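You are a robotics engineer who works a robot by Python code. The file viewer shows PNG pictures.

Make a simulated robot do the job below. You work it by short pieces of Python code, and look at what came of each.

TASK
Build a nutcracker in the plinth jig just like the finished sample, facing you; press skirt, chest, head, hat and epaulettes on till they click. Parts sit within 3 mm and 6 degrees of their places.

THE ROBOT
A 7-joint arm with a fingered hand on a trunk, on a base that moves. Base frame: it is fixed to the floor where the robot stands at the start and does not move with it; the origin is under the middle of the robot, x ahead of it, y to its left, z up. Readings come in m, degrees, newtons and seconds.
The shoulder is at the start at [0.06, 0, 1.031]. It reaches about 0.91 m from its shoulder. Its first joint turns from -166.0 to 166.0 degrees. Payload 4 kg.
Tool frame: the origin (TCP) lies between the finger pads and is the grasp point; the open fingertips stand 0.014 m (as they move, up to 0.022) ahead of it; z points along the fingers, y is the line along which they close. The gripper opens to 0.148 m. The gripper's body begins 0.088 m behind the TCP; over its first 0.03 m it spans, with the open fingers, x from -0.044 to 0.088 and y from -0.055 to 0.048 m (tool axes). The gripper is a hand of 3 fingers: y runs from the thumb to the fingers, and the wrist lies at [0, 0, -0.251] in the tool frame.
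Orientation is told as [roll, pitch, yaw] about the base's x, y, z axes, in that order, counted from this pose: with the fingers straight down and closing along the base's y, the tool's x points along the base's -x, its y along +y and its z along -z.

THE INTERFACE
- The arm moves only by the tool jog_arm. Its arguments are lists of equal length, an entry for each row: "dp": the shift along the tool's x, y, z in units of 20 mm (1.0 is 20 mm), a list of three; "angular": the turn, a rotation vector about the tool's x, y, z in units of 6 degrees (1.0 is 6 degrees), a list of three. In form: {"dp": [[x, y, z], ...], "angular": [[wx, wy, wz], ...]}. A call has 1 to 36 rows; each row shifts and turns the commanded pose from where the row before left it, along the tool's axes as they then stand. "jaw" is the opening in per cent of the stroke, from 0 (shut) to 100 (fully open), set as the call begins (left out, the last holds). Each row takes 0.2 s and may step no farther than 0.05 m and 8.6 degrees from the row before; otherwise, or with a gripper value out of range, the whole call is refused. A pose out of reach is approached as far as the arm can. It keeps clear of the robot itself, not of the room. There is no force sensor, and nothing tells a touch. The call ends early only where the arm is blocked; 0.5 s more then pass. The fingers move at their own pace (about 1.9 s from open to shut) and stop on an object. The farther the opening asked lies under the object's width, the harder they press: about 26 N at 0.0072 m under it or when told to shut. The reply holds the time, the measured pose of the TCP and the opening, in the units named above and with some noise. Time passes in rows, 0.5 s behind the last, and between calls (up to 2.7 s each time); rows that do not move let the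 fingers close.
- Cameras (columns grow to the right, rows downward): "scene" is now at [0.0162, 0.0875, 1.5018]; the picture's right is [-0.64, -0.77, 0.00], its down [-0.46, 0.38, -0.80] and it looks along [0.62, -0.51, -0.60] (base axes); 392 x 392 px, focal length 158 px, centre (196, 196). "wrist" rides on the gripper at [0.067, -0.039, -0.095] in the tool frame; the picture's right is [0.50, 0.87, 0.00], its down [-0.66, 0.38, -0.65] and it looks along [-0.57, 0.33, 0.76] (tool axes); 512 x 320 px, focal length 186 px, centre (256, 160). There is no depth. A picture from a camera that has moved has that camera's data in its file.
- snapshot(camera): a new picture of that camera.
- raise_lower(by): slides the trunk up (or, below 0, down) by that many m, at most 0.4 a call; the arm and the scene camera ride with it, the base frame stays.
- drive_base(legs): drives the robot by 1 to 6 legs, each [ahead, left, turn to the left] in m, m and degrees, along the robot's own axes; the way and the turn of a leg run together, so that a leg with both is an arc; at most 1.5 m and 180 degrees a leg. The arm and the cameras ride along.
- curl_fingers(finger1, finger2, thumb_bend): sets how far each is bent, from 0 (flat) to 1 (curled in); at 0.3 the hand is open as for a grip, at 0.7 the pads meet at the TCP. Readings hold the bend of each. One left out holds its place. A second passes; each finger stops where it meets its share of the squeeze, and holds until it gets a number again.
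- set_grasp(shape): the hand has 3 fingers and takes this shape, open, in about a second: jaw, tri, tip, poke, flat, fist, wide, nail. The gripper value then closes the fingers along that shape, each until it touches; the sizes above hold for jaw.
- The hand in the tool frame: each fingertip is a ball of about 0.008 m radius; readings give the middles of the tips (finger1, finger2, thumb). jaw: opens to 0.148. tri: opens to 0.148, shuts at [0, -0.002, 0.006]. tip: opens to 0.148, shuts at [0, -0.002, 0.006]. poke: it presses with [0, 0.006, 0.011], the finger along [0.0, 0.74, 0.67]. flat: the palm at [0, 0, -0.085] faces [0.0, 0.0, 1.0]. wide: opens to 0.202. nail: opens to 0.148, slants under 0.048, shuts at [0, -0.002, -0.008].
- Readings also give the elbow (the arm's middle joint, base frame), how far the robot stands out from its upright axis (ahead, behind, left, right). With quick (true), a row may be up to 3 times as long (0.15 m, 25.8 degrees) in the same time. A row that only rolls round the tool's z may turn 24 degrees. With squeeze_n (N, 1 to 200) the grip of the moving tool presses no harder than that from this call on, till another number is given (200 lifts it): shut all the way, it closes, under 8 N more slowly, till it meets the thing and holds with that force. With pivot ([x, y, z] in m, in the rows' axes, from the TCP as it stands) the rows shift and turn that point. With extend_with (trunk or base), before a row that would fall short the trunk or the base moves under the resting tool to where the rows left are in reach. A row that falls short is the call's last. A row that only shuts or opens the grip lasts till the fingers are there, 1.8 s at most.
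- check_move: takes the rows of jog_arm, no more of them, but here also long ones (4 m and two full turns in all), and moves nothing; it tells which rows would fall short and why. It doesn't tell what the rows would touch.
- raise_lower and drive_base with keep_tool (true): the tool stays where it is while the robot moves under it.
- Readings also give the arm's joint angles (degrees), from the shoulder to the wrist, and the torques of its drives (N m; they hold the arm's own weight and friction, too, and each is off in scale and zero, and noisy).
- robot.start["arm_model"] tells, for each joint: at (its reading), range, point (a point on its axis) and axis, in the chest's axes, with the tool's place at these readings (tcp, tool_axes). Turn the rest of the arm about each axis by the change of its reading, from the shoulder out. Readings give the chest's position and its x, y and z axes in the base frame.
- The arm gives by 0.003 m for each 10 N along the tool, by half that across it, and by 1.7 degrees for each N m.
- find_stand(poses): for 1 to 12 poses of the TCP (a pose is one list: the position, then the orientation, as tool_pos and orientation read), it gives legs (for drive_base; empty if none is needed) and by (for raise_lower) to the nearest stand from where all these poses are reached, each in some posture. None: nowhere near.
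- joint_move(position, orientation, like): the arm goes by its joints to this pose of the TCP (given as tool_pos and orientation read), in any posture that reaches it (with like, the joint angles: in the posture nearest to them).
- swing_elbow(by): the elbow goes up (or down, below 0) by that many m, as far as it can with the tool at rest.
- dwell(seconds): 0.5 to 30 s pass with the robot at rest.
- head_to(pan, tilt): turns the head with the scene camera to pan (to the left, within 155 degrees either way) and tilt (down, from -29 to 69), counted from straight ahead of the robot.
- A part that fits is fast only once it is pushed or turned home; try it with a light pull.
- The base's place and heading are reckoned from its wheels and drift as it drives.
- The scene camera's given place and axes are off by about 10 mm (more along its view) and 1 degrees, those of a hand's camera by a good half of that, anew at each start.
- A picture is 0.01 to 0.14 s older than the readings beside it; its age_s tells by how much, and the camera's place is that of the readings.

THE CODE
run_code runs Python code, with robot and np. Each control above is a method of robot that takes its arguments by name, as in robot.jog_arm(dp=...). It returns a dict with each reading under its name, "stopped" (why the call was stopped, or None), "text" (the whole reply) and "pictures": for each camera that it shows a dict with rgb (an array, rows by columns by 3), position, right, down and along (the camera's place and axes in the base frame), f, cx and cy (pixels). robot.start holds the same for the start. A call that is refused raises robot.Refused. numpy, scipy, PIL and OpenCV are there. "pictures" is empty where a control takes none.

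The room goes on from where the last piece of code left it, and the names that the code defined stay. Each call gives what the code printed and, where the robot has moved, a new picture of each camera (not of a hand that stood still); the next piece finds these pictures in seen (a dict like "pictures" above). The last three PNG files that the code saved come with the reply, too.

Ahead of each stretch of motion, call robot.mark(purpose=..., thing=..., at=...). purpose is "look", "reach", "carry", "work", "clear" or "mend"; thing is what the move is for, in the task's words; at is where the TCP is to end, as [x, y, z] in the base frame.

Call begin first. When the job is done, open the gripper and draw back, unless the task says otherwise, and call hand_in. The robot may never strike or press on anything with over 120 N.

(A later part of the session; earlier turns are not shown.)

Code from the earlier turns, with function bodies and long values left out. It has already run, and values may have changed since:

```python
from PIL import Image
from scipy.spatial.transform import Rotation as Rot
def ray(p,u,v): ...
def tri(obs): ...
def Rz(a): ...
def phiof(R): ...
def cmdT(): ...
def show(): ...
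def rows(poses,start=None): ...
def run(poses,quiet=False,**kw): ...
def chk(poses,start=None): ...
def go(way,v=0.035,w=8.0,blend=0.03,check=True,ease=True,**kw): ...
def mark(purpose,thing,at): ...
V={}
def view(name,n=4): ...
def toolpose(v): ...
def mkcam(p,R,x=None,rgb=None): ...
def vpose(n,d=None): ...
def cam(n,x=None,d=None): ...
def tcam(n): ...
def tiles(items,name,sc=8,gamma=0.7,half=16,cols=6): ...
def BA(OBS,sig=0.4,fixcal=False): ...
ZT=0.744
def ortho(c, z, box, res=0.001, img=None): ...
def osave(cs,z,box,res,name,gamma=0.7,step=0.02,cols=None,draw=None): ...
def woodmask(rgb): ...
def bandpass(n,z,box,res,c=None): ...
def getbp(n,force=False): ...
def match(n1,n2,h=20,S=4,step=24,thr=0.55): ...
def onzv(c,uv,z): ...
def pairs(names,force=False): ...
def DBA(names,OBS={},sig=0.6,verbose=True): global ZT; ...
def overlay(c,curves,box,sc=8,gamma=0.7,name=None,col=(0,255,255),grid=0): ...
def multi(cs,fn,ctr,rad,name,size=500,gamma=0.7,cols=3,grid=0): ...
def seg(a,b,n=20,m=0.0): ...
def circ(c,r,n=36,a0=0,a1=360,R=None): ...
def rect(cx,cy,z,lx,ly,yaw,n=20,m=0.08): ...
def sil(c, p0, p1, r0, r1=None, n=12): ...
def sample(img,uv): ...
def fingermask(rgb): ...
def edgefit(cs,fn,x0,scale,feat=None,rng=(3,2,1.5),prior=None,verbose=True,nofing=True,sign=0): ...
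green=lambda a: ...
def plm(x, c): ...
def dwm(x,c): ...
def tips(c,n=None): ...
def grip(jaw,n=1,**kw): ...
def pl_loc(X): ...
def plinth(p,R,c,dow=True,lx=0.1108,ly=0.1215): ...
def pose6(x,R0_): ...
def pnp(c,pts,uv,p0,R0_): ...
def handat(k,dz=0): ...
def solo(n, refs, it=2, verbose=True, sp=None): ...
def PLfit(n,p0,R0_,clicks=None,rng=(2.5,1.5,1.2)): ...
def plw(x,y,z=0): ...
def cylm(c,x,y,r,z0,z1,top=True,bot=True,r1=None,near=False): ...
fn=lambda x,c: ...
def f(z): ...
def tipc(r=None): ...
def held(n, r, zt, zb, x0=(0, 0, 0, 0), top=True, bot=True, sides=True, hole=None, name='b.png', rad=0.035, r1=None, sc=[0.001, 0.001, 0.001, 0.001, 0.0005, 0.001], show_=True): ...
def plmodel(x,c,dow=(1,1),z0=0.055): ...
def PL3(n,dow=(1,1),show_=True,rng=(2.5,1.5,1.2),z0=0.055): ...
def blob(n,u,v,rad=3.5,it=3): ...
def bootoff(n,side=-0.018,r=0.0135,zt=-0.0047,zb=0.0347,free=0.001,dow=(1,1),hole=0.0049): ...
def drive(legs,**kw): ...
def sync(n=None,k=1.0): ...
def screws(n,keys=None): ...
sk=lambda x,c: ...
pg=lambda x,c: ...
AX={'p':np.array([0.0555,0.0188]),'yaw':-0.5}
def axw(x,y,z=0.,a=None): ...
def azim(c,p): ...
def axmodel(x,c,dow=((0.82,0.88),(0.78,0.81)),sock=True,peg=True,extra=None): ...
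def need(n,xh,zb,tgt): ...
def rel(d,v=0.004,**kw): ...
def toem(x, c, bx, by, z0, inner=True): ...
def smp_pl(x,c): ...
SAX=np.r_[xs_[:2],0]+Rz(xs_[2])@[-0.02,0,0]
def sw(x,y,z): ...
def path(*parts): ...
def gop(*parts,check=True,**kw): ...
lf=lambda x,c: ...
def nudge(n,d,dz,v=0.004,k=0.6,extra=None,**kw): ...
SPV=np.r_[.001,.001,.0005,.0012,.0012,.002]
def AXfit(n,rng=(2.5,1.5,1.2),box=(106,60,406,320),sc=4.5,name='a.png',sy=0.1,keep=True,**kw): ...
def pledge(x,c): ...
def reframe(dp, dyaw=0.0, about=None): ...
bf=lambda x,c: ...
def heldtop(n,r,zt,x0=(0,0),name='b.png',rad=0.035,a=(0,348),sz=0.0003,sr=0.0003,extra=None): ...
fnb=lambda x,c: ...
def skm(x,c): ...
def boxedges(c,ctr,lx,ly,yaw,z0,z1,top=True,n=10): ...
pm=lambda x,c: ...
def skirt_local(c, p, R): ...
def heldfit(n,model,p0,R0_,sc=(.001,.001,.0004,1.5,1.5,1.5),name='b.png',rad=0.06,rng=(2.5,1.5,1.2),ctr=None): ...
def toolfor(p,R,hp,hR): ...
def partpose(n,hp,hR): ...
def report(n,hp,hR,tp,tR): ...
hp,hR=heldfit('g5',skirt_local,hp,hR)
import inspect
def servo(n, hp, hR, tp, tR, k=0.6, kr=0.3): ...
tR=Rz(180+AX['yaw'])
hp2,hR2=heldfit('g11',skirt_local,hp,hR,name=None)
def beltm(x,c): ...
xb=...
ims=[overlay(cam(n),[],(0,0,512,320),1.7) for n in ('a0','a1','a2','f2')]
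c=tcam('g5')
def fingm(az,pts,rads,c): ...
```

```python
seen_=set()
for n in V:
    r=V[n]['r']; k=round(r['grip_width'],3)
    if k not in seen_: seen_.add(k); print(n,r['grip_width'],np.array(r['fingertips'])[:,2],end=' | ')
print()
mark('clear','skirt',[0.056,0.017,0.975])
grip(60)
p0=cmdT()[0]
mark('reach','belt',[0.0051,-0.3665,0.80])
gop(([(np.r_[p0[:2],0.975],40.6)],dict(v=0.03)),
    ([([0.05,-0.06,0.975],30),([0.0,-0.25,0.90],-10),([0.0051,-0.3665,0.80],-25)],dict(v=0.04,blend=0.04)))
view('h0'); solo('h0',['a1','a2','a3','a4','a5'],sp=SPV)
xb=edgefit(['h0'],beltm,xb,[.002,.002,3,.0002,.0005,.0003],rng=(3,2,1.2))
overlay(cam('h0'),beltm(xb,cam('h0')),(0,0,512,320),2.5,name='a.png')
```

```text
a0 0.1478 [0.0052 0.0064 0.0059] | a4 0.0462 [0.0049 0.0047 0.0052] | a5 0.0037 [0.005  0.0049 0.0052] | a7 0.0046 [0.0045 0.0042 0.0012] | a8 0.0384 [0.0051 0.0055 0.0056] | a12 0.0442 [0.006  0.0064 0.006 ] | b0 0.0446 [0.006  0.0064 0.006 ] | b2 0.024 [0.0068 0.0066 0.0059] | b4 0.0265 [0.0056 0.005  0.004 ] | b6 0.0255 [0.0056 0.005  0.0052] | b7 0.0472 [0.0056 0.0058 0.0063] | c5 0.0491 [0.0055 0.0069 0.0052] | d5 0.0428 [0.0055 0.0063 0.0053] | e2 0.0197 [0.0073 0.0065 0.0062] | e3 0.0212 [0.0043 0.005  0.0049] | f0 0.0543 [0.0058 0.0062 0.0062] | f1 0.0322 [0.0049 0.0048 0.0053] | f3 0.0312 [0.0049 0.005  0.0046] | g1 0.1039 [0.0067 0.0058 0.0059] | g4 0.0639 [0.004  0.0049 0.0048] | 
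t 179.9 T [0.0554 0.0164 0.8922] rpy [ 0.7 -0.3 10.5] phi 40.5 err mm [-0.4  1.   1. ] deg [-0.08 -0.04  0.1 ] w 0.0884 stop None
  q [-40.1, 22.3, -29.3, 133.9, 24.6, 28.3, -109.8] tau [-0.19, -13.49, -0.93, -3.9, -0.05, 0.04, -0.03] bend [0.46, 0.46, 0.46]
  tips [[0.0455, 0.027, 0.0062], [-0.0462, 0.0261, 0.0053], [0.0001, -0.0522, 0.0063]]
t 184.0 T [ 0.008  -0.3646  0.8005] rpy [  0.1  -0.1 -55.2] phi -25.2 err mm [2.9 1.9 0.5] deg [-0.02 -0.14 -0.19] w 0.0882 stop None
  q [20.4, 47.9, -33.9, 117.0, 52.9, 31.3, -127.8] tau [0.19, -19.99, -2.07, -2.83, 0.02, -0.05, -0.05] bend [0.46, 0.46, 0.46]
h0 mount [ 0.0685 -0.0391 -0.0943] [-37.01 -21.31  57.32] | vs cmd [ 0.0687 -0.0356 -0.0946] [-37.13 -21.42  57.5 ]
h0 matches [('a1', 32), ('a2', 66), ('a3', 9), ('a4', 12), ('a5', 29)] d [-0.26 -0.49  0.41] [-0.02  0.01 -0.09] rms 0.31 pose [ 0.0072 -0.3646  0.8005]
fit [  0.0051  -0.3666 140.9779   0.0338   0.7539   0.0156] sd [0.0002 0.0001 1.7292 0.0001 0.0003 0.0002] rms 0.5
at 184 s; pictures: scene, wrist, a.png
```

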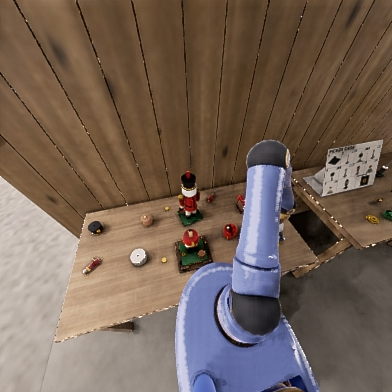

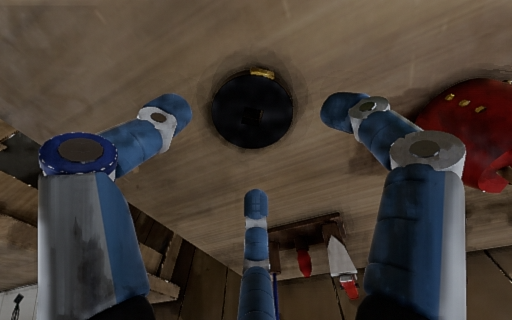

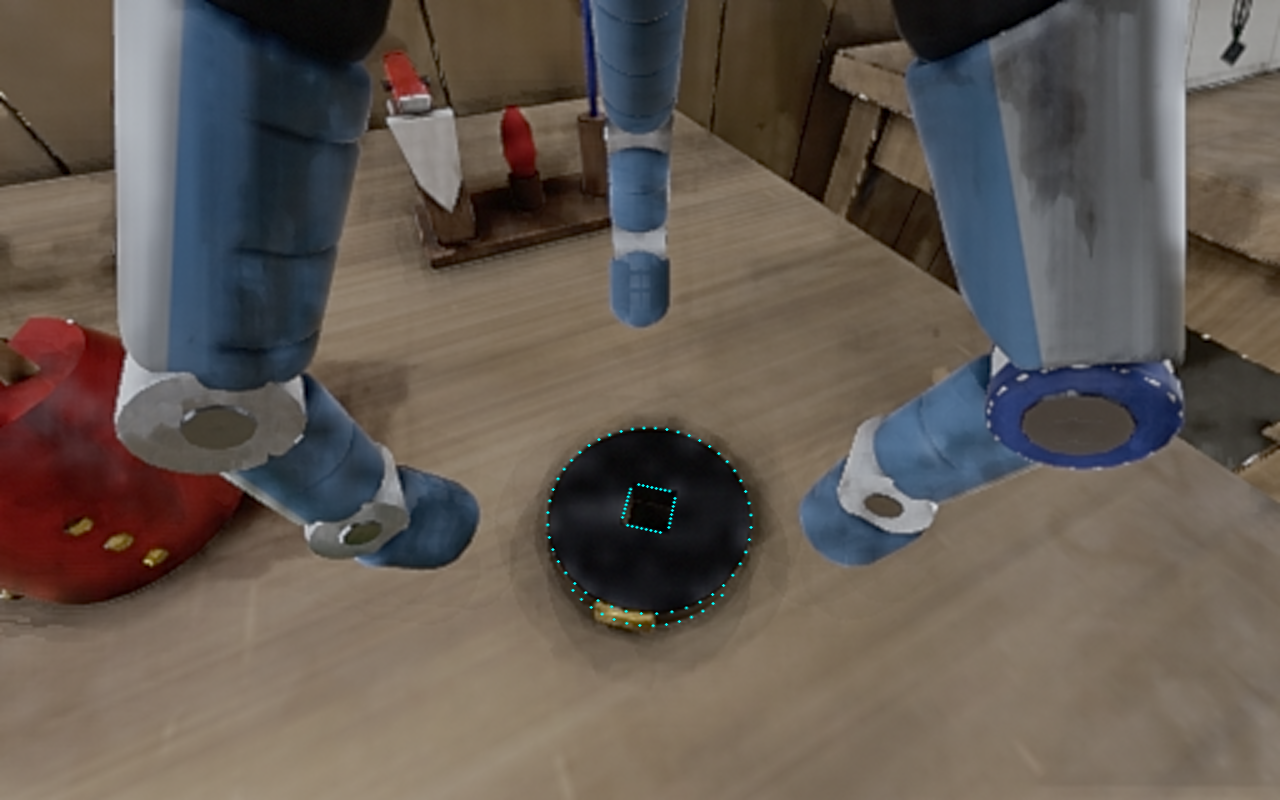

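```python
def down(n,xy,z,k=0.5,v=0.012,phi=None,**kw):
    e=vpose(n)[0]-cmdT()[0]
    p=np.r_[np.array(xy)-(1-k)*e[:2],z]
    z0=cmdT()[0][2]
    return go([(np.r_[p[:2],z+0.6*(z0-z)],phi),(p,None)],v=v,blend=0.005,**kw)
mark('reach','belt',[0.0051,-0.3666,0.7578])
down('h0',[0.0051,-0.3666],ZT+0.0158)
view('h1'); solo('h1',['h0','a1','a2','a3','a4','a5'],sp=SPV)
overlay(cam('h1'),beltm(xb,cam('h1')),(100,100,412,280),4,name='a.png')
```

```text
t 185.6 T [ 0.0036 -0.3666  0.7566] rpy [  0.1  -0.2 -55.1] phi -25.1 err mm [-0.5  0.9 -1.5] deg [-0.11 -0.2  -0.09] w 0.0882 stop None
  q [25.7, 52.9, -27.4, 115.4, 57.3, 26.0, -132.4] tau [0.06, -20.95, -1.92, -2.57, 0.01, -0.08, -0.06] bend [0.46, 0.46, 0.46]
h1 mount [ 0.0679 -0.0374 -0.0948] [-37.06 -21.42  57.29] | vs cmd [ 0.0694 -0.0373 -0.093 ] [-37.24 -21.58  57.34]
h1 matches [('h0', 60), ('a1', 24), ('a2', 49), ('a3', 8), ('a4', 9), ('a5', 17)] d [-0.01 -0.6   0.6 ] [ 0.04  0.01 -0.12] rms 0.3 pose [ 0.0039 -0.3665  0.7571]
at 186 s; pictures: scene, wrist, a.png
```

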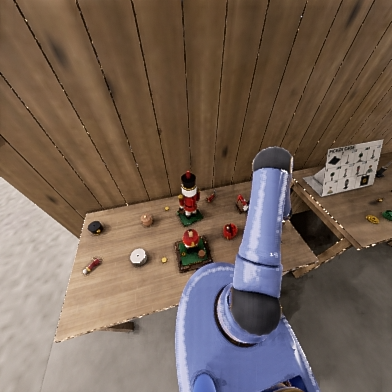

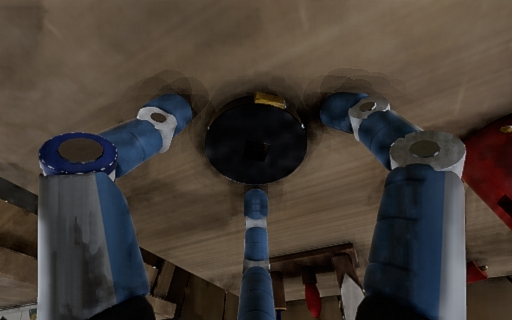

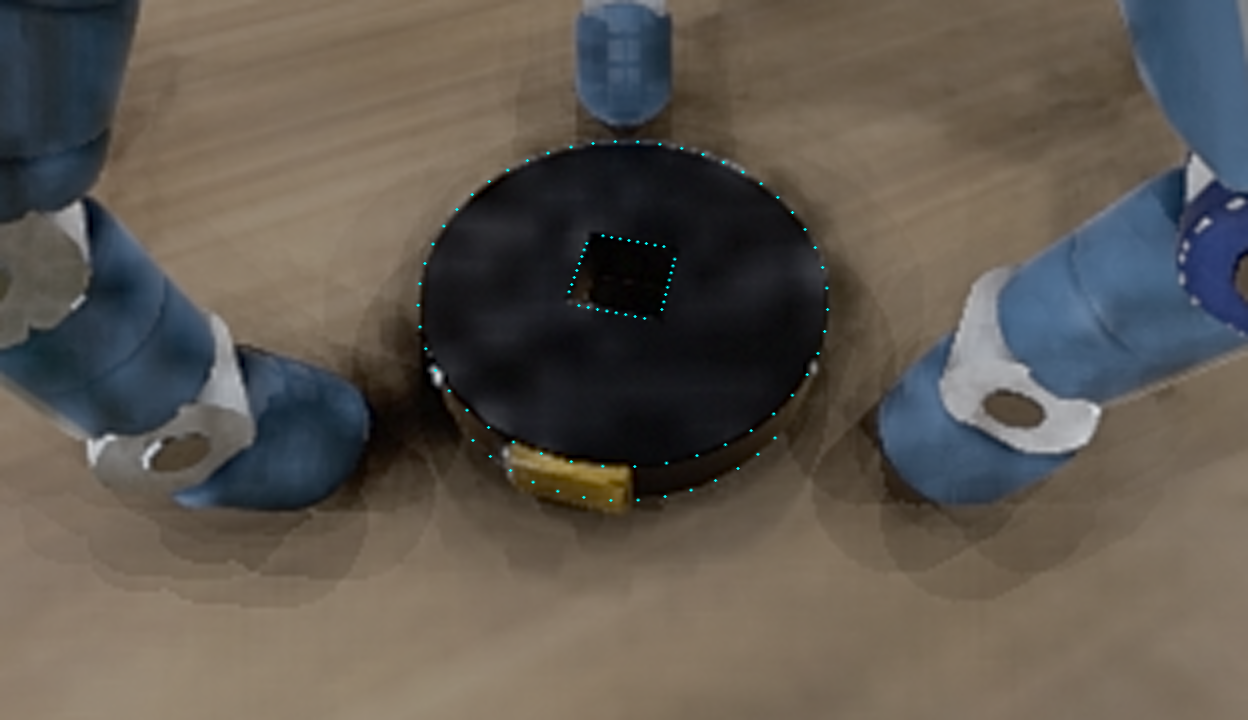

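```python
grip(0,squeeze_n=12)
view('h2'); solo('h2',['h0','h1','a1','a2','a5'],sp=SPV)
def belt_local(c,p,R):
    cl={'position':R.T@(c['position']-p)}; a=azim(cl,[0,0])
    out=[circ([0,0,0.0118],0.0337,48,0,352)]+rect(0,0,0.0118,0.0154,0.0154,0,8,0.15)
    out+=[seg([0.0375,-0.008,0.0118],[0.0375,0.008,0.0118],10)]
    return [q@R.T+p for q in out]
pt,Rt=vpose('h2'); hp=Rt.T@(np.r_[xb[:2],ZT]-pt); hR=Rt.T@Rz(xb[2])
hp,hR=heldfit('h2',lambda c,p,R:belt_local(c,p,R)[:-1],hp,hR,sc=(.001,.001,.0004,.3,.3,2),name=None)
multi([tcam('h2')],lambda c:belt_local(c,hp,hR),[0,0,0.005],0.05,'b.png',size=1000,gamma=0.45,grid=10)
print(hp,partpose('h2',hp,hR))
```

```text
t 187.1 T [ 0.0035 -0.3666  0.7568] rpy [  0.1  -0.3 -55.1] phi -25.1 err mm [-0.6  0.9 -1.3] deg [-0.19 -0.25 -0.09] w 0.0618 stop None
  q [25.7, 52.9, -27.4, 115.4, 57.4, 25.9, -132.4] tau [-0.01, -20.02, -1.88, -2.63, -0.02, -0.09, -0.04] bend [0.53, 0.53, 0.54]
  tips [[0.0357, 0.0194, 0.0063], [-0.0351, 0.02, 0.0062], [-0.0002, -0.0369, 0.0062]]
h2 mount [ 0.0677 -0.0373 -0.0949] [-37.02 -21.37  57.32] | vs cmd [ 0.0694 -0.0373 -0.0932] [-37.25 -21.62  57.34]
h2 matches [('h0', 60), ('h1', 59), ('a1', 24), ('a2', 45), ('a5', 19)] d [ 0.11 -0.59  0.51] [ 0.1   0.03 -0.05] rms 0.3 pose [ 0.004  -0.3665  0.7573]
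fit [0.0003 0.0015 0.0149 0.2546 0.1822 0.3822] sd [0.0001 0.0001 0.0002 0.2197 0.2161 1.3985] rms 0.74
[0.0003 0.0015 0.0149] (array([ 0.0052, -0.3655,  0.7423]), array([[-0.7727, -0.6348,  0.0054],
       [ 0.6348, -0.7727, -0.0001],
       [ 0.0043,  0.0034,  1.    ]]))
at 187 s; pictures: scene, wrist, b.png
```

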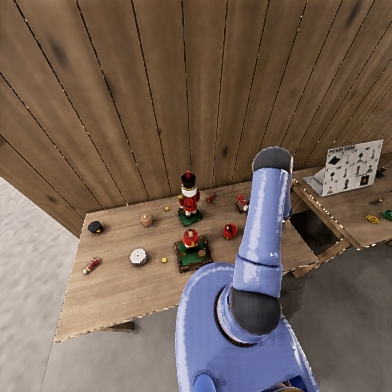

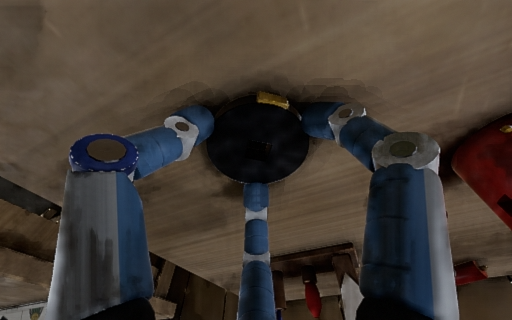

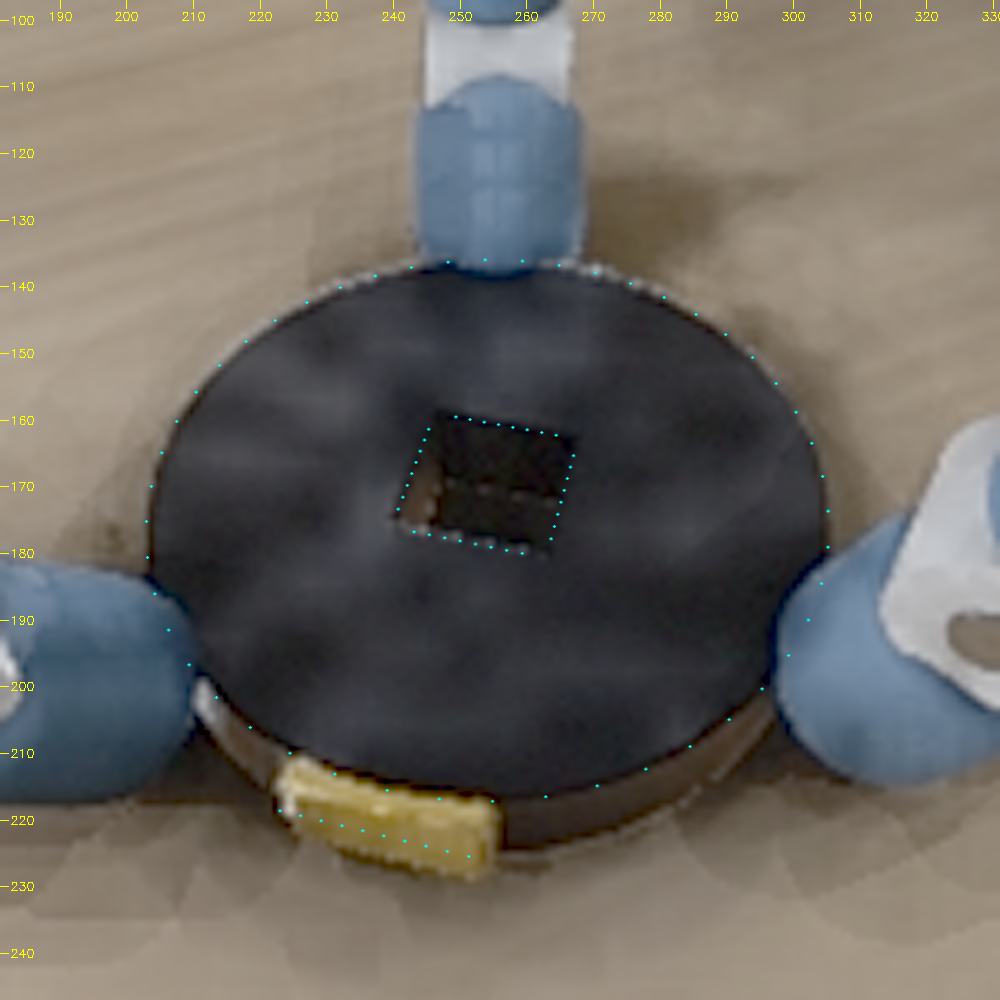

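```python
AX['p']=np.array([0.0564,0.0187]); AX['yaw']=-0.95
ZS=0.8675; ZS1=ZS+0.0312; ZPEG=ZS+0.077
tR=Rz(180+AX['yaw']); pd,Rd=toolfor(axw(0,0,ZPEG+0.012),tR,hp,hR); print(pd,phiof(Rd))
mark('carry','belt',toolfor(axw(0,0,ZS1),tR,hp,hR)[0])
p0=cmdT()[0]
gop(([(p0+[0,0,0.05],None),([0.02,-0.27,0.93],-15),([0.05,-0.06,0.985],8),(pd+[0,-0.01,0.008],Rd),(pd,Rd)],dict(v=0.035,blend=0.03)))
REFJ=['a1','a6','d2','c2','e3','g0','g6']
view('h3'); solo('h3',REFJ,sp=SPV)
hp,hR=heldfit('h3',lambda c,p,R:belt_local(c,p,R)[:-1],hp,hR,sc=(.001,.001,.0004,1,1,1),name=None)
report('h3',hp,hR,axw(0,0,ZPEG),tR)
def skm(x,c):
    a=azim(c,x[:2]); return [circ([x[0],x[1],ZS1],0.033,24,a-75,a+75),circ([x[0],x[1],ZS+0.001],0.0384,16,a-45,a+45)]+axmodel(np.r_[x[:2],x[2]],c,dow=(None,None),peg=False)
x=edgefit(['h3'],skm,[*AX['p'],AX['yaw']],[.002,.002,.3],rng=(2.5,1.5,1.2))
overlay(cam('h3'),skm(x,cam('h3'))+belt_local(cam('h3'),*partpose('h3',hp,hR)),(136,110,376,320),5,name='a.png',grid=20)
```

```text
[0.0561 0.0171 0.9714] 13.307034818559195
t 190.8 T [0.0566 0.0213 0.97  ] rpy [  0.1  -0.6 -16.8] phi 13.2 err mm [ 0.5  4.2 -1.4] deg [-0.32 -0.08 -0.1 ] w 0.061 stop None
  q [-58.1, 11.5, -46.4, 130.3, 12.2, 41.9, -69.9] tau [-0.1, -10.23, -0.59, -4.93, 0.03, -0.05, -0.05] bend [0.53, 0.53, 0.54]
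h3 mount [ 0.0678 -0.037  -0.0965] [-36.95 -21.28  57.43] | vs cmd [ 0.0689 -0.0323 -0.095 ] [-36.77 -21.61  57.41]
h3 matches [('a1', 35), ('a6', 46), ('d2', 70), ('c2', 27), ('e3', 30), ('g0', 37), ('g6', 34)] d [ 0.15 -1.38  0.39] [-0.04  0.05 -0.15] rms 0.23 pose [0.0566 0.0209 0.9711]
fit [0.0003 0.0016 0.0144 0.9799 0.0824 0.4038] sd [0.0002 0.0001 0.0002 0.302  0.3157 0.7474] rms 0.65
part at [0.057  0.0225 0.9567] need mm [ -0.6  -3.8 -12.2] deg [ 1.26 -0.34  0.7 ] tips (array([0.0005, 0.0018]), np.float64(0.038660904694402295))
fit [ 0.0558  0.0175 -0.9671] sd [0.0001 0.0002 0.1948] rms 0.7
at 191 s; pictures: scene, wrist, a.png
```

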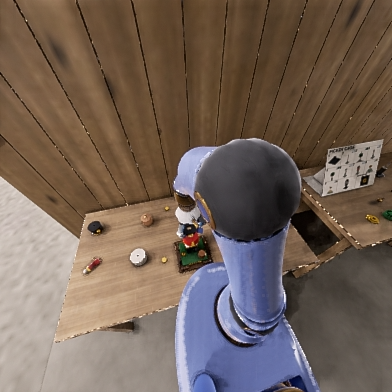

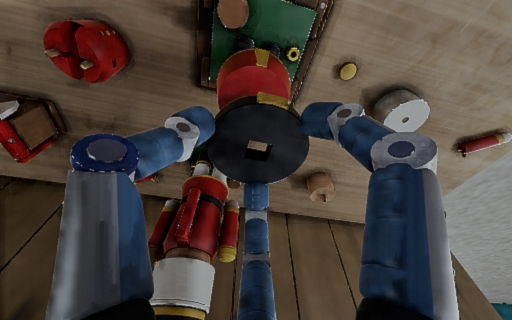

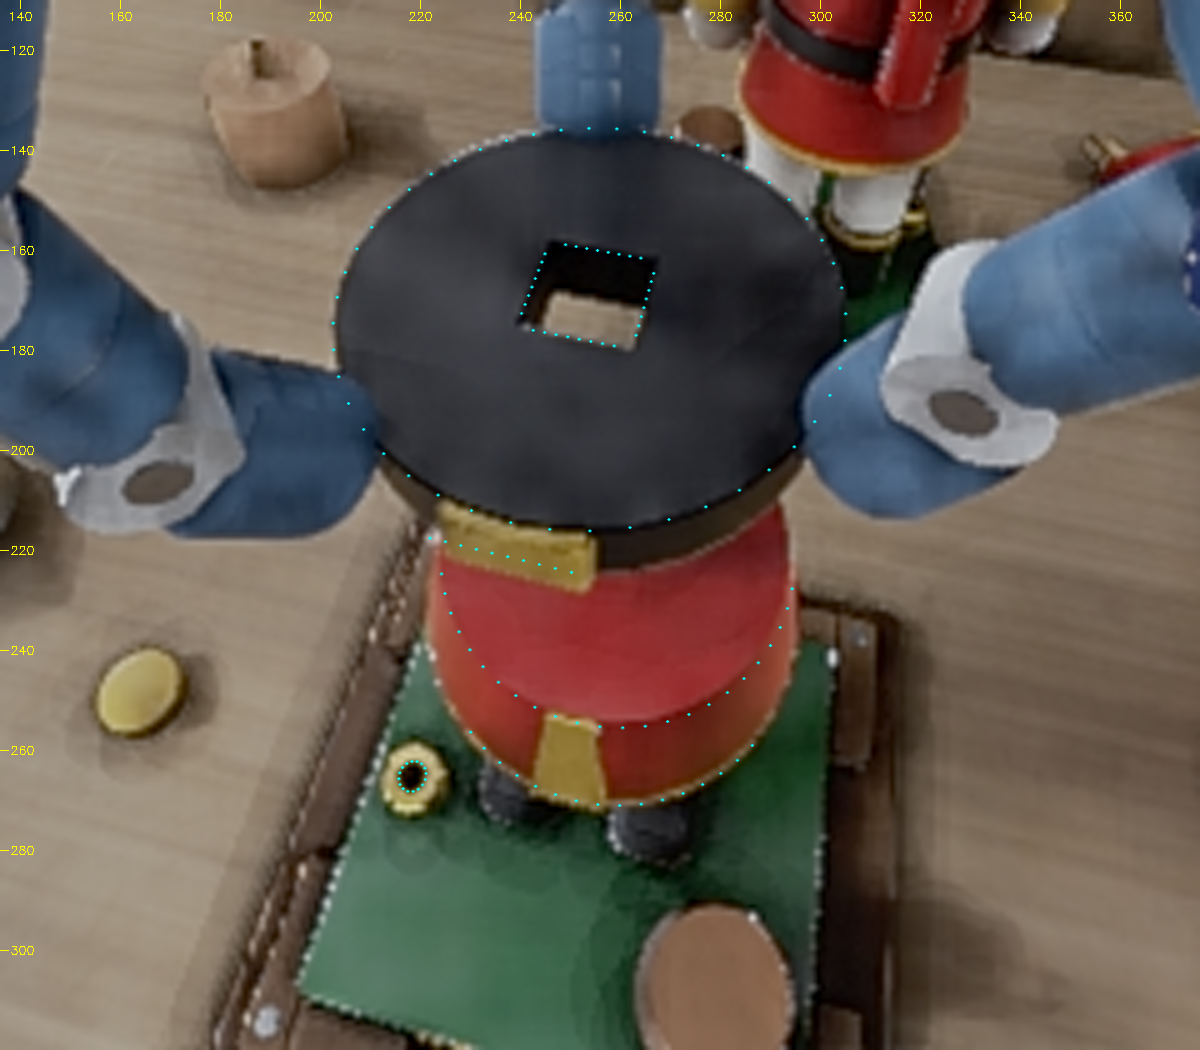

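```python
def skm2(x,c):
    a=azim(c,x[:2]); return [circ([x[0],x[1],ZS1],x[2],30,a-100,a+100),circ([x[0],x[1],ZS+0.002],x[3],24,a-75,a+75)]
x=edgefit(['h3'],skm2,[*AX['p'],0.033,0.0390],[.002,.002,.0003,.001],rng=(2,1.5,1.2))
xs=edgefit(['h3'],lambda x,c:[circ([x[0],x[1],0.7865],0.0036,16,0,338)],axw(-0.028,0.048)[:2],[.002,.002],rng=(2,1.5,1.2)); print(xs-x[:2], axw(-0.028,0.048)[:2]-AX['p'])
overlay(cam('h3'),skm2(x,cam('h3'))+[seg([x[0],x[1],0]+Rz(AX['yaw'])@[-0.034,0,ZS1],[x[0],x[1],0]+Rz(AX['yaw'])@[-0.0395,0,ZS],8)],(200,200,320,290),11,name='a.png',grid=10)
multi(['h3'],None,[0.09,-0.207,0.79],0.07,'b.png',size=900,grid=10)
```

```text
fit [0.0562 0.0185 0.0329 0.0396] sd [0.0002 0.0001 0.0001 0.0001] rms 0.54
fit [0.0285 0.0663] sd [0.0002 0.0002] rms 0.3
[-0.0277  0.0479] [-0.0272  0.0485]
at 191 s; pictures: a.png, b.png
```

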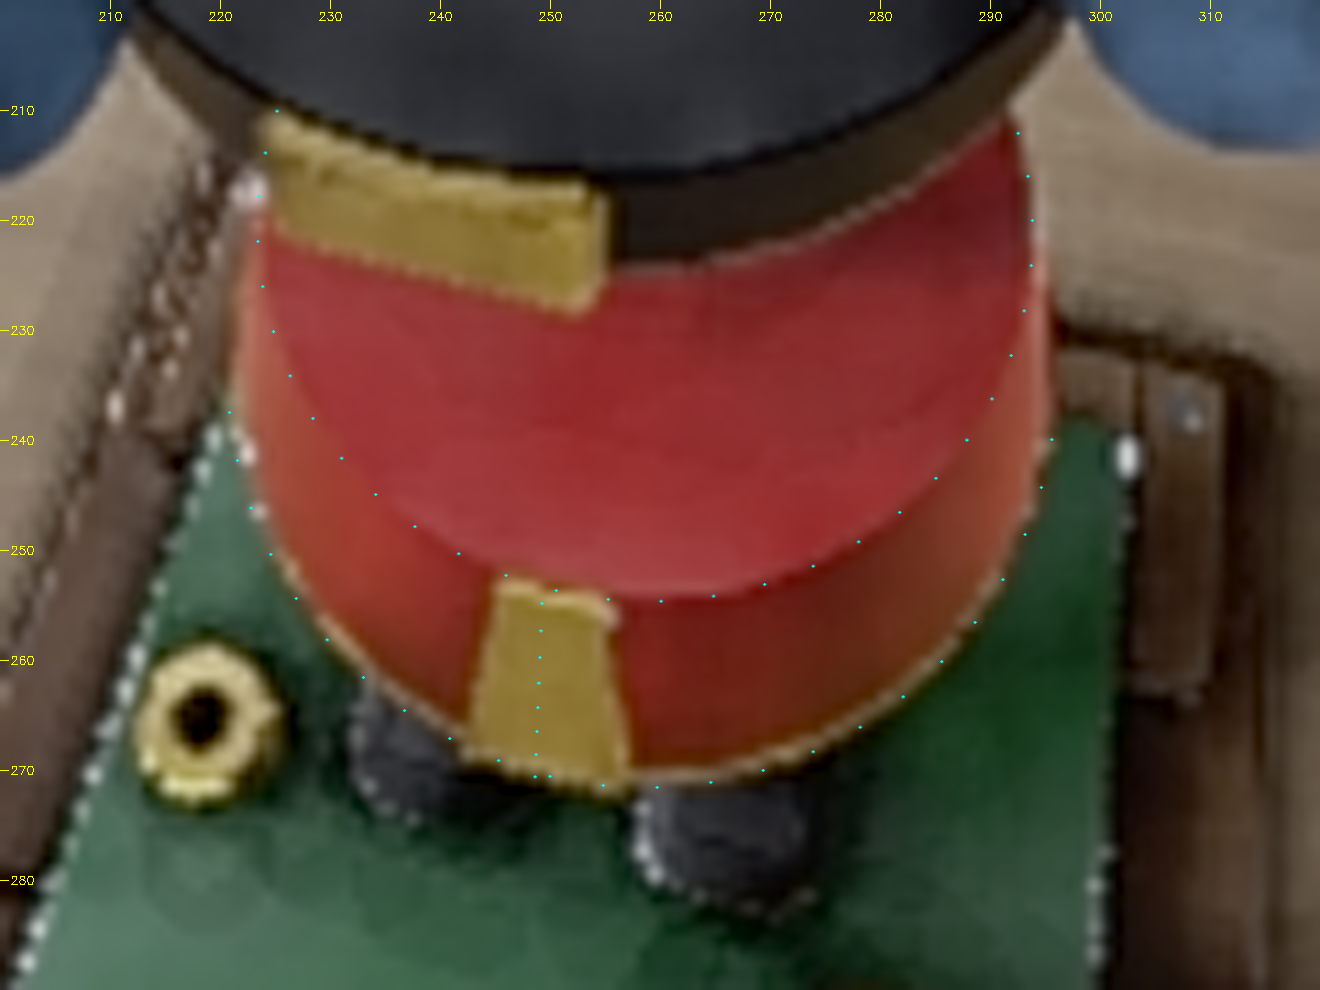

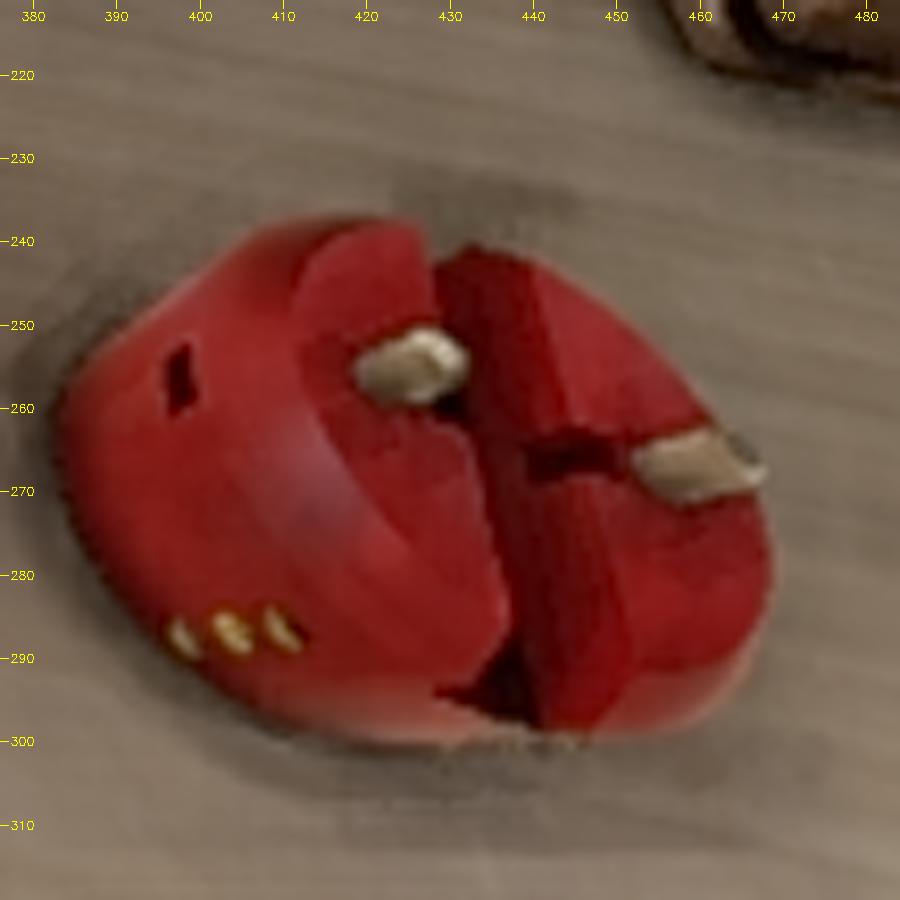

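```python
AX['p']=np.array([0.0562,0.0185]); AX['yaw']=-0.3; tR=Rz(180+AX['yaw'])
p,R=servo('h3',hp,hR,axw(0,0,ZPEG),tR,k=0.5); print(p-cmdT()[0])
go([(p+[0,0,0.0035],R)],v=0.004)
def beltchk(n,z):
    global hp,hR
    view(n); solo(n,REFJ,sp=SPV)
    hp,hR=heldfit(n,lambda c,p,R:belt_local(c,p,R)[:-1],hp,hR,sc=(.001,.001,.0004,1,1,1),name=None)
    x=edgefit([n],lambda x,c:[q for q in [circ([x[0],x[1],ZS1],0.0329,20,azim(c,x)-70,azim(c,x)+70),circ([x[0],x[1],ZS+0.002],0.0396,24,azim(c,x)-70,azim(c,x)+70)]],AX['p'],[.002,.002],rng=(2,1.5,1.2))
    report(n,hp,hR,np.r_[x,z],tR); return x
x=beltchk('h4',ZPEG)
```

```text
[-0.0006 -0.0024 -0.0124]
t 191.8 T [0.0562 0.0172 0.9621] rpy [  1.5  -0.5 -15.7] phi 14.3 err mm [ 0.6  2.5 -0.4] deg [-0.11 -0.03 -0.25] w 0.061 stop None
  q [-55.2, 12.1, -45.2, 131.7, 15.2, 39.7, -75.5] tau [-0.32, -10.5, -0.82, -4.77, -0.13, -0.03, -0.01] bend [0.53, 0.53, 0.54]
h4 mount [ 0.0673 -0.0388 -0.0951] [-36.85 -21.23  57.23] | vs cmd [ 0.0677 -0.0358 -0.0946] [-36.76 -21.42  57.43]
h4 matches [('a1', 35), ('a6', 54), ('d2', 79), ('c2', 26), ('e3', 32), ('g0', 35), ('g6', 40)] d [ 0.66 -1.22 -0.08] [-0.02  0.01 -0.02] rms 0.18 pose [0.0566 0.016  0.962 ]
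fit [ 0.0002  0.0015  0.0142  0.1439  0.9636 -0.1205] sd [0.0002 0.0001 0.0002 0.2988 0.3206 0.7486] rms 0.69
fit [0.0564 0.0184] sd [0.0001 0.0001] rms 0.48
part at [0.057  0.0179 0.9478] need mm [-0.7  0.5 -3.3] deg [-0.2  -1.   -0.14] tips (array([0.0005, 0.0018]), np.float64(0.038660904694402295))
at 192 s; pictures: scene, wrist
```

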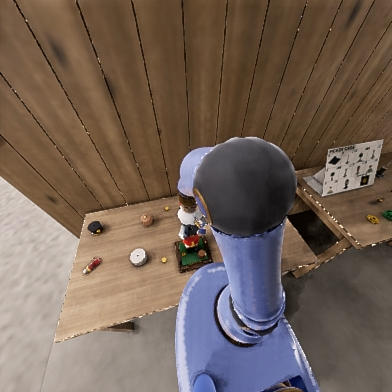

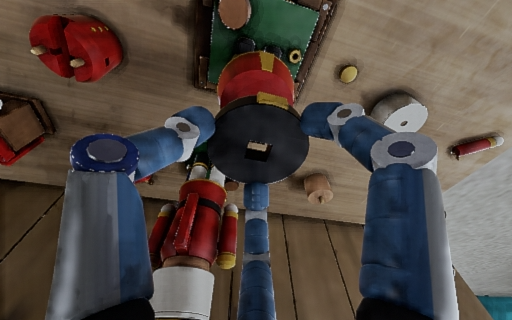

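```python
nudge('h4',[-0.0007,0.0004],-0.001,v=0.004,extra=-0.017)
x=beltchk('h5',ZS1)
multi([tcam('h5')],lambda c:belt_local(c,hp,hR),[0,0,0.005],0.05,'b.png',size=800,gamma=0.55,grid=10)
```

```text
t 193.5 T [0.0556 0.018  0.9436] rpy [  1.5  -0.4 -15.7] phi 14.3 err mm [ 0.1  2.1 -0.9] deg [-0.08  0.06 -0.25] w 0.0613 stop None
  q [-53.0, 14.9, -43.0, 132.6, 18.8, 36.8, -78.5] tau [-0.3, -11.03, -0.54, -4.63, 0.22, -0.09, -0.05] bend [0.53, 0.53, 0.54]
h5 mount [ 0.0663 -0.0381 -0.0955] [-36.9  -21.39  57.22] | vs cmd [ 0.0669 -0.0356 -0.0946] [-36.77 -21.49  57.45]
h5 matches [('a1', 24), ('a6', 47), ('d2', 68), ('c2', 22), ('e3', 32), ('g0', 39), ('g6', 39)] d [ 0.3  -0.38  0.54] [-0.05  0.01  0.03] rms 0.2 pose [0.0564 0.0178 0.9443]
fit [ 0.0005  0.0011  0.0139 -0.424  -0.9436  0.3312] sd [0.0002 0.0002 0.0002 0.3297 0.3422 0.7923] rms 0.62
fit [0.0565 0.0191] sd [0.0001 0.0001] rms 0.56
part at [0.0564 0.0193 0.9305] need mm [  0.1  -0.2 -31.8] deg [-0.32 -0.01  0.19] tips (array([0.0005, 0.0018]), np.float64(0.038660904694402295))
at 194 s; pictures: scene, wrist, b.png
```

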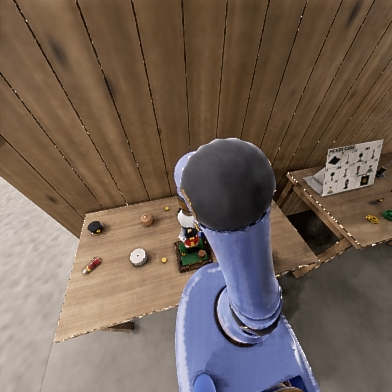

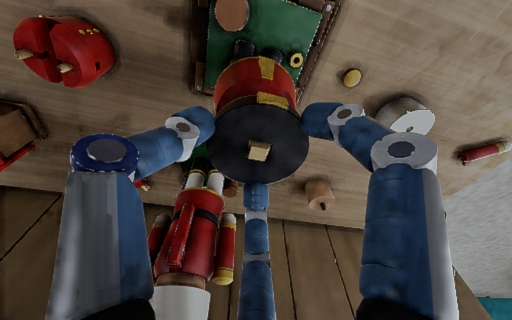

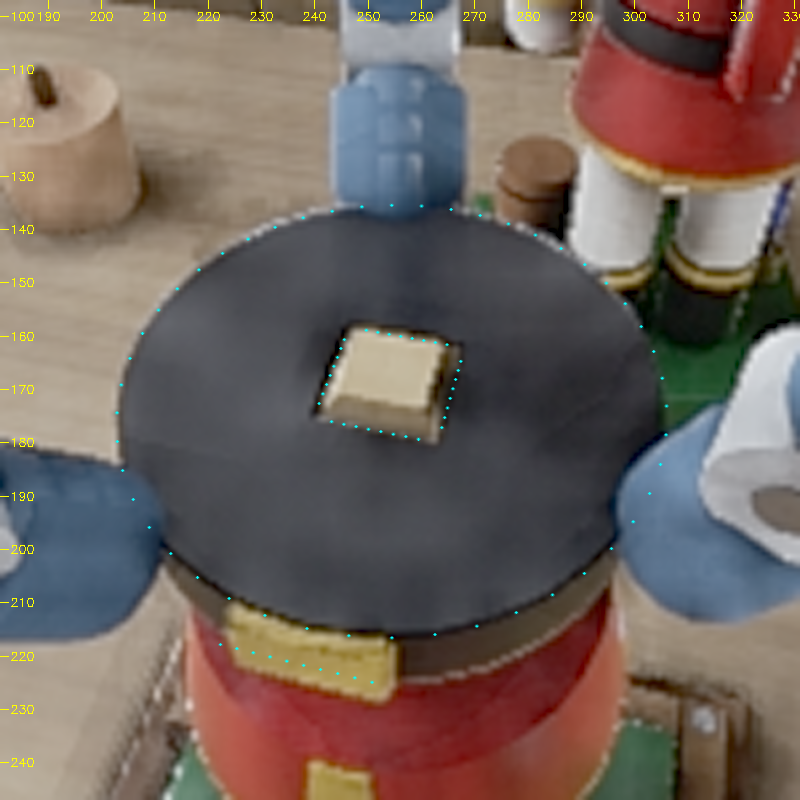

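```python
rel([0,-0.0002,-0.0322],v=0.008)
view('h6'); solo('h6',REFJ,sp=SPV)
hp,hR=heldfit('h6',lambda c,p,R:belt_local(c,p,R)[:-1],hp,hR,sc=(.001,.001,.0004,1,1,1),name=None)
report('h6',hp,hR,axw(0,0,ZS1),tR)
CV=['a1','a2','b3','f2','g0','h0','h3','h5','h6']
multi(CV,None,[0.09,-0.207,0.79],0.062,'b.png',size=520,grid=10)
```

```text
t 195.2 T [0.0559 0.0174 0.9139] rpy [  1.4  -0.4 -15.6] phi 14.4 err mm [0.4 1.7 1.6] deg [-0.17  0.09 -0.15] w 0.0613 stop None
  q [-48.1, 19.8, -38.2, 133.8, 25.2, 31.9, -84.4] tau [-0.09, -10.73, -0.62, -3.4, 0.19, -0.09, -0.07] bend [0.53, 0.53, 0.54]
h6 mount [ 0.068  -0.0381 -0.094 ] [-36.96 -21.41  57.25] | vs cmd [ 0.068  -0.0359 -0.0957] [-36.75 -21.52  57.36]
h6 matches [('a1', 28), ('a6', 52), ('d2', 70), ('c2', 32), ('e3', 41), ('g0', 40), ('g6', 38)] d [ 0.66 -0.63  0.04] [-0.08  0.02 -0.02] rms 0.21 pose [0.0563 0.0172 0.9134]
fit [0.0004 0.0015 0.0138 0.9233 0.0012 0.7868] sd [0.0002 0.0001 0.0002 0.3303 0.3115 0.892 ] rms 0.66
part at [0.0564 0.019  0.8997] need mm [-0.2 -0.5 -1. ] deg [ 0.66 -0.29  0.95] tips (array([0.0005, 0.0018]), np.float64(0.038660904694402295))
at 195 s; pictures: scene, wrist, b.png
```

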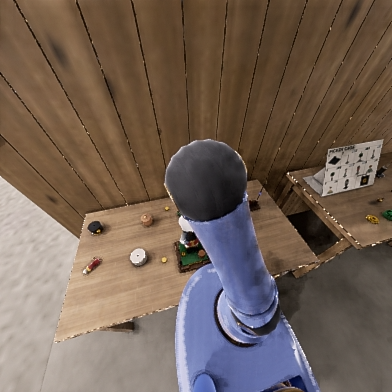

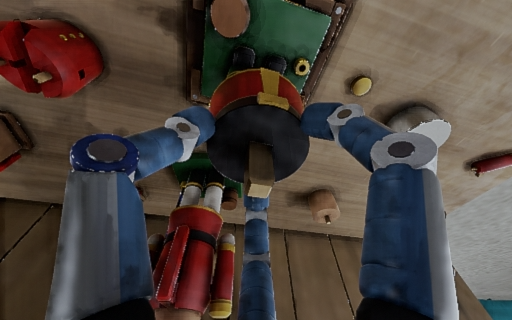

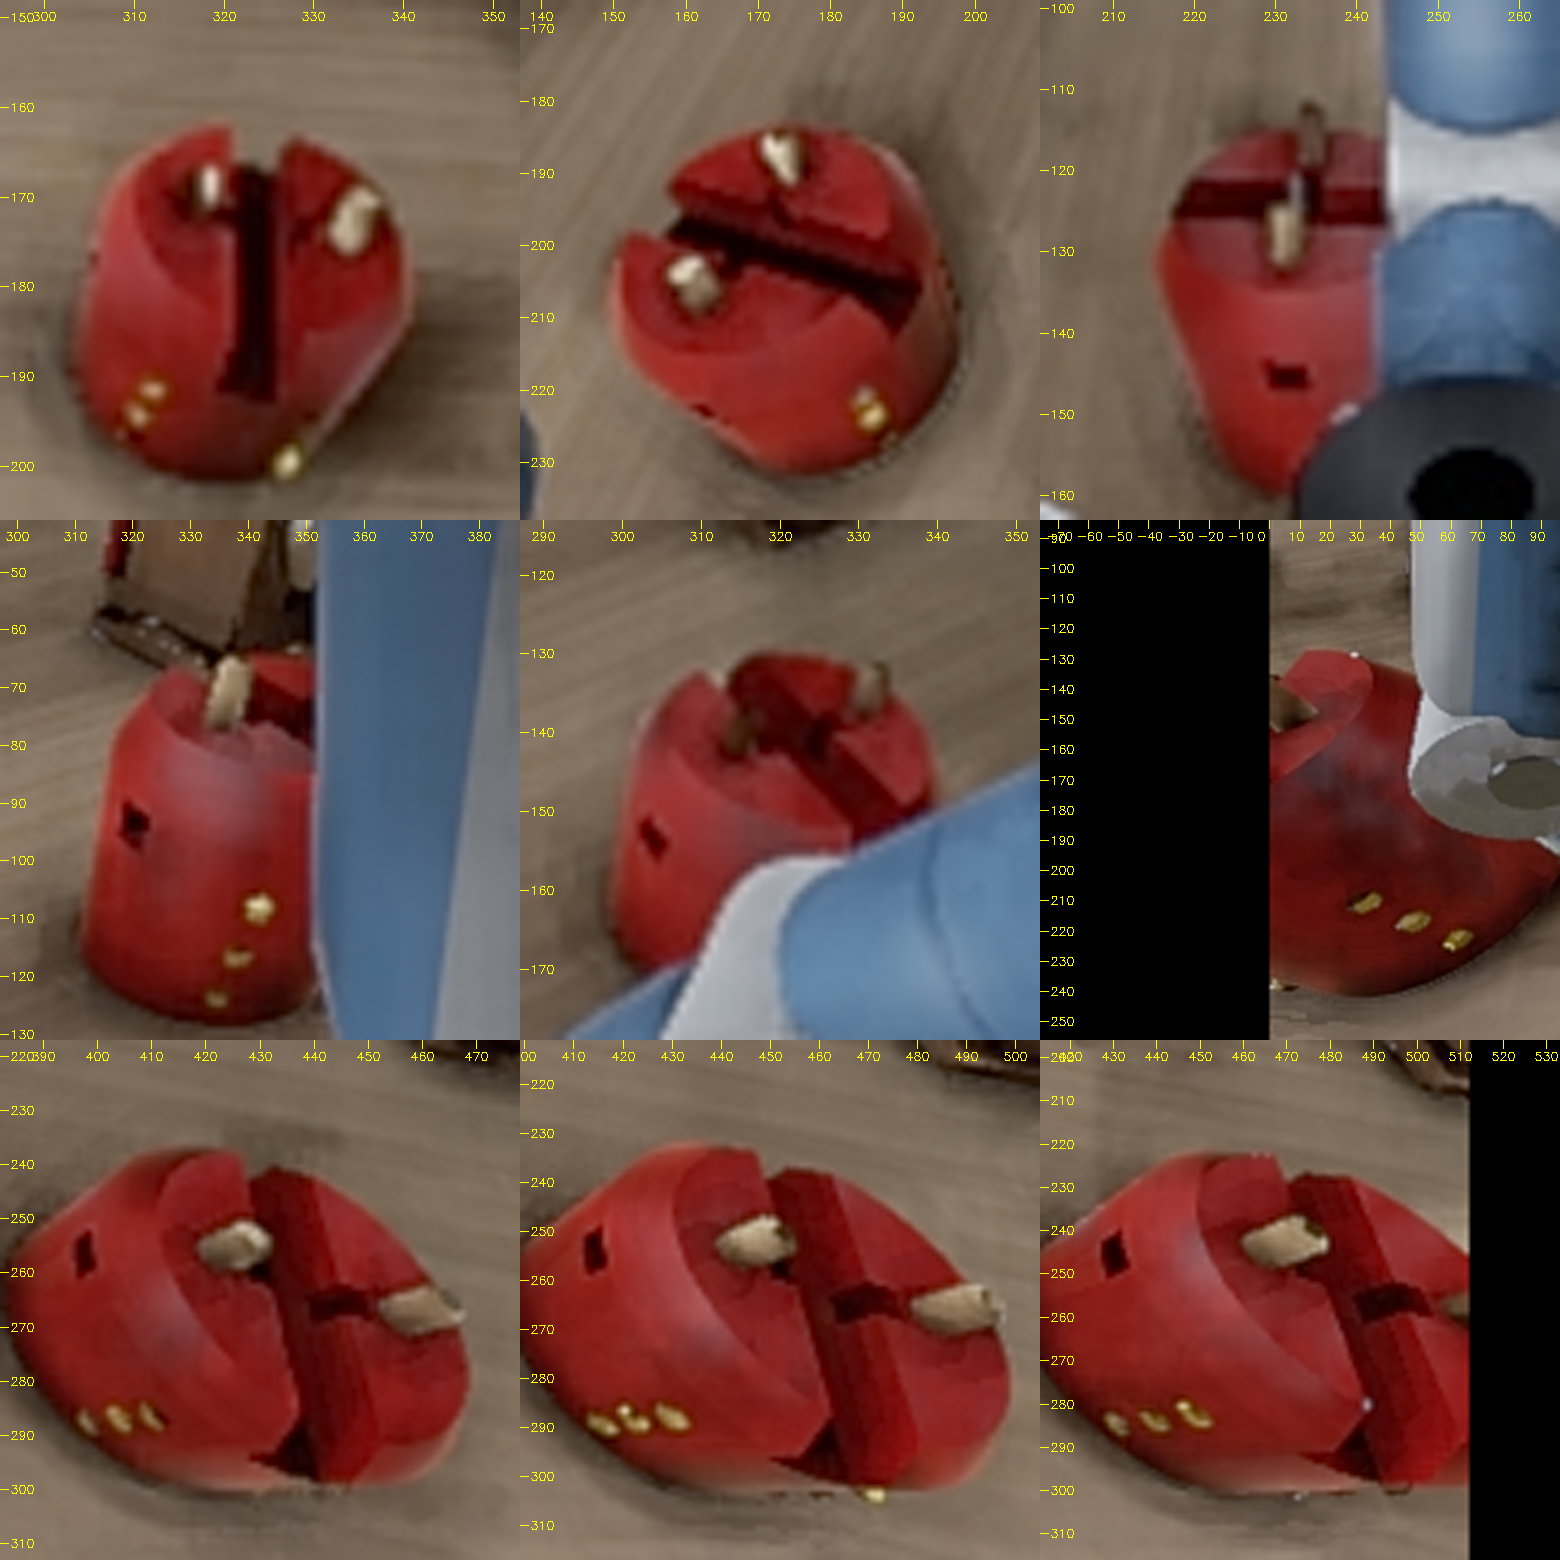

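```python
A=tri([(cam('a1'),318.3,168.3),(cam('a2'),160,204),(cam('h3'),429,254),(cam('b3'),231,125.5),(cam('f2'),337.5,66)]);print(A)
B=tri([(cam('a1'),335.8,170.5),(cam('a2'),172.8,186.3),(cam('h3'),465.5,266.5),(cam('b3'),234.7,112.5)]);print(B)
H=tri([(cam('b3'),231.5,145.3),(cam('f2'),306.3,94),(cam('g0'),304,153),(cam('h3'),397.5,257),(cam('h6'),430,244)]);print(H)
ctr=(A[0]+B[0])/2; d=B[0]-A[0]; print(ctr,np.linalg.norm(d),np.degrees(np.arctan2(d[1],d[0]))-90)
def chest_local(c,p,R,P=None):
    P=CH if P is None else P
    cl={'position':R.T@(c['position']-p)}; a=azim(cl,[0,0]); h=P['h']; rt=P['rt']; s=P['s']; L=np.sqrt(rt*rt-s*s); a0=np.degrees(np.arcsin(s/rt))+4
    out=[circ([0,0,h],rt,24,a0,180-a0),circ([0,0,h],rt,24,180+a0,360-a0),circ([0,0,0],P['rb'],16,a-40,a+40)]
    for k in(1,-1): out+=[seg([0.006,k*s,h],[L-0.001,k*s,h],8),seg([-0.006,k*s,h],[-L+0.001,k*s,h],8)]+sil(cl,[0,k*P['py'],h+0.002],[0,k*P['py'],h+P['ph']-0.003],P['pr'],n=6)
    return [q@R.T+p for q in out]
CH=dict(h=0.073,rt=0.030,s=0.0065,rb=0.034,py=np.linalg.norm(d)/2,ph=0.014,pr=0.004)
yaw0=np.degrees(np.arctan2(d[1],d[0]))-90
multi(CV,lambda c:chest_local(c,np.r_[ctr[:2],ZT],Rz(yaw0)),[0.09,-0.207,0.79],0.062,'b.png',size=520,grid=10)
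```

```text
(array([ 0.0908, -0.1872,  0.8195]), [array([-0.6, -0.4]), array([ 0.3, -0.2]), array([-0.1, -0.1]), array([-0.3, -0.5]), array([0.6, 1. ])])
(array([ 0.0841, -0.2205,  0.8224]), [array([-0.3,  0.1]), array([ 0.3, -0.6]), array([-0.8, -0.5]), array([ 0.1, -0.1])])
(array([ 0.0918, -0.1617,  0.793 ]), [array([-0.3,  0.8]), array([10.7, -2.2]), array([-2.7, -0. ]), array([-3.6, -2.7]), array([-4.1, -1.5])])
[ 0.0875 -0.2039  0.8209] 0.034009786682060346 -191.2767415730413
at 195 s; pictures: b.png
```

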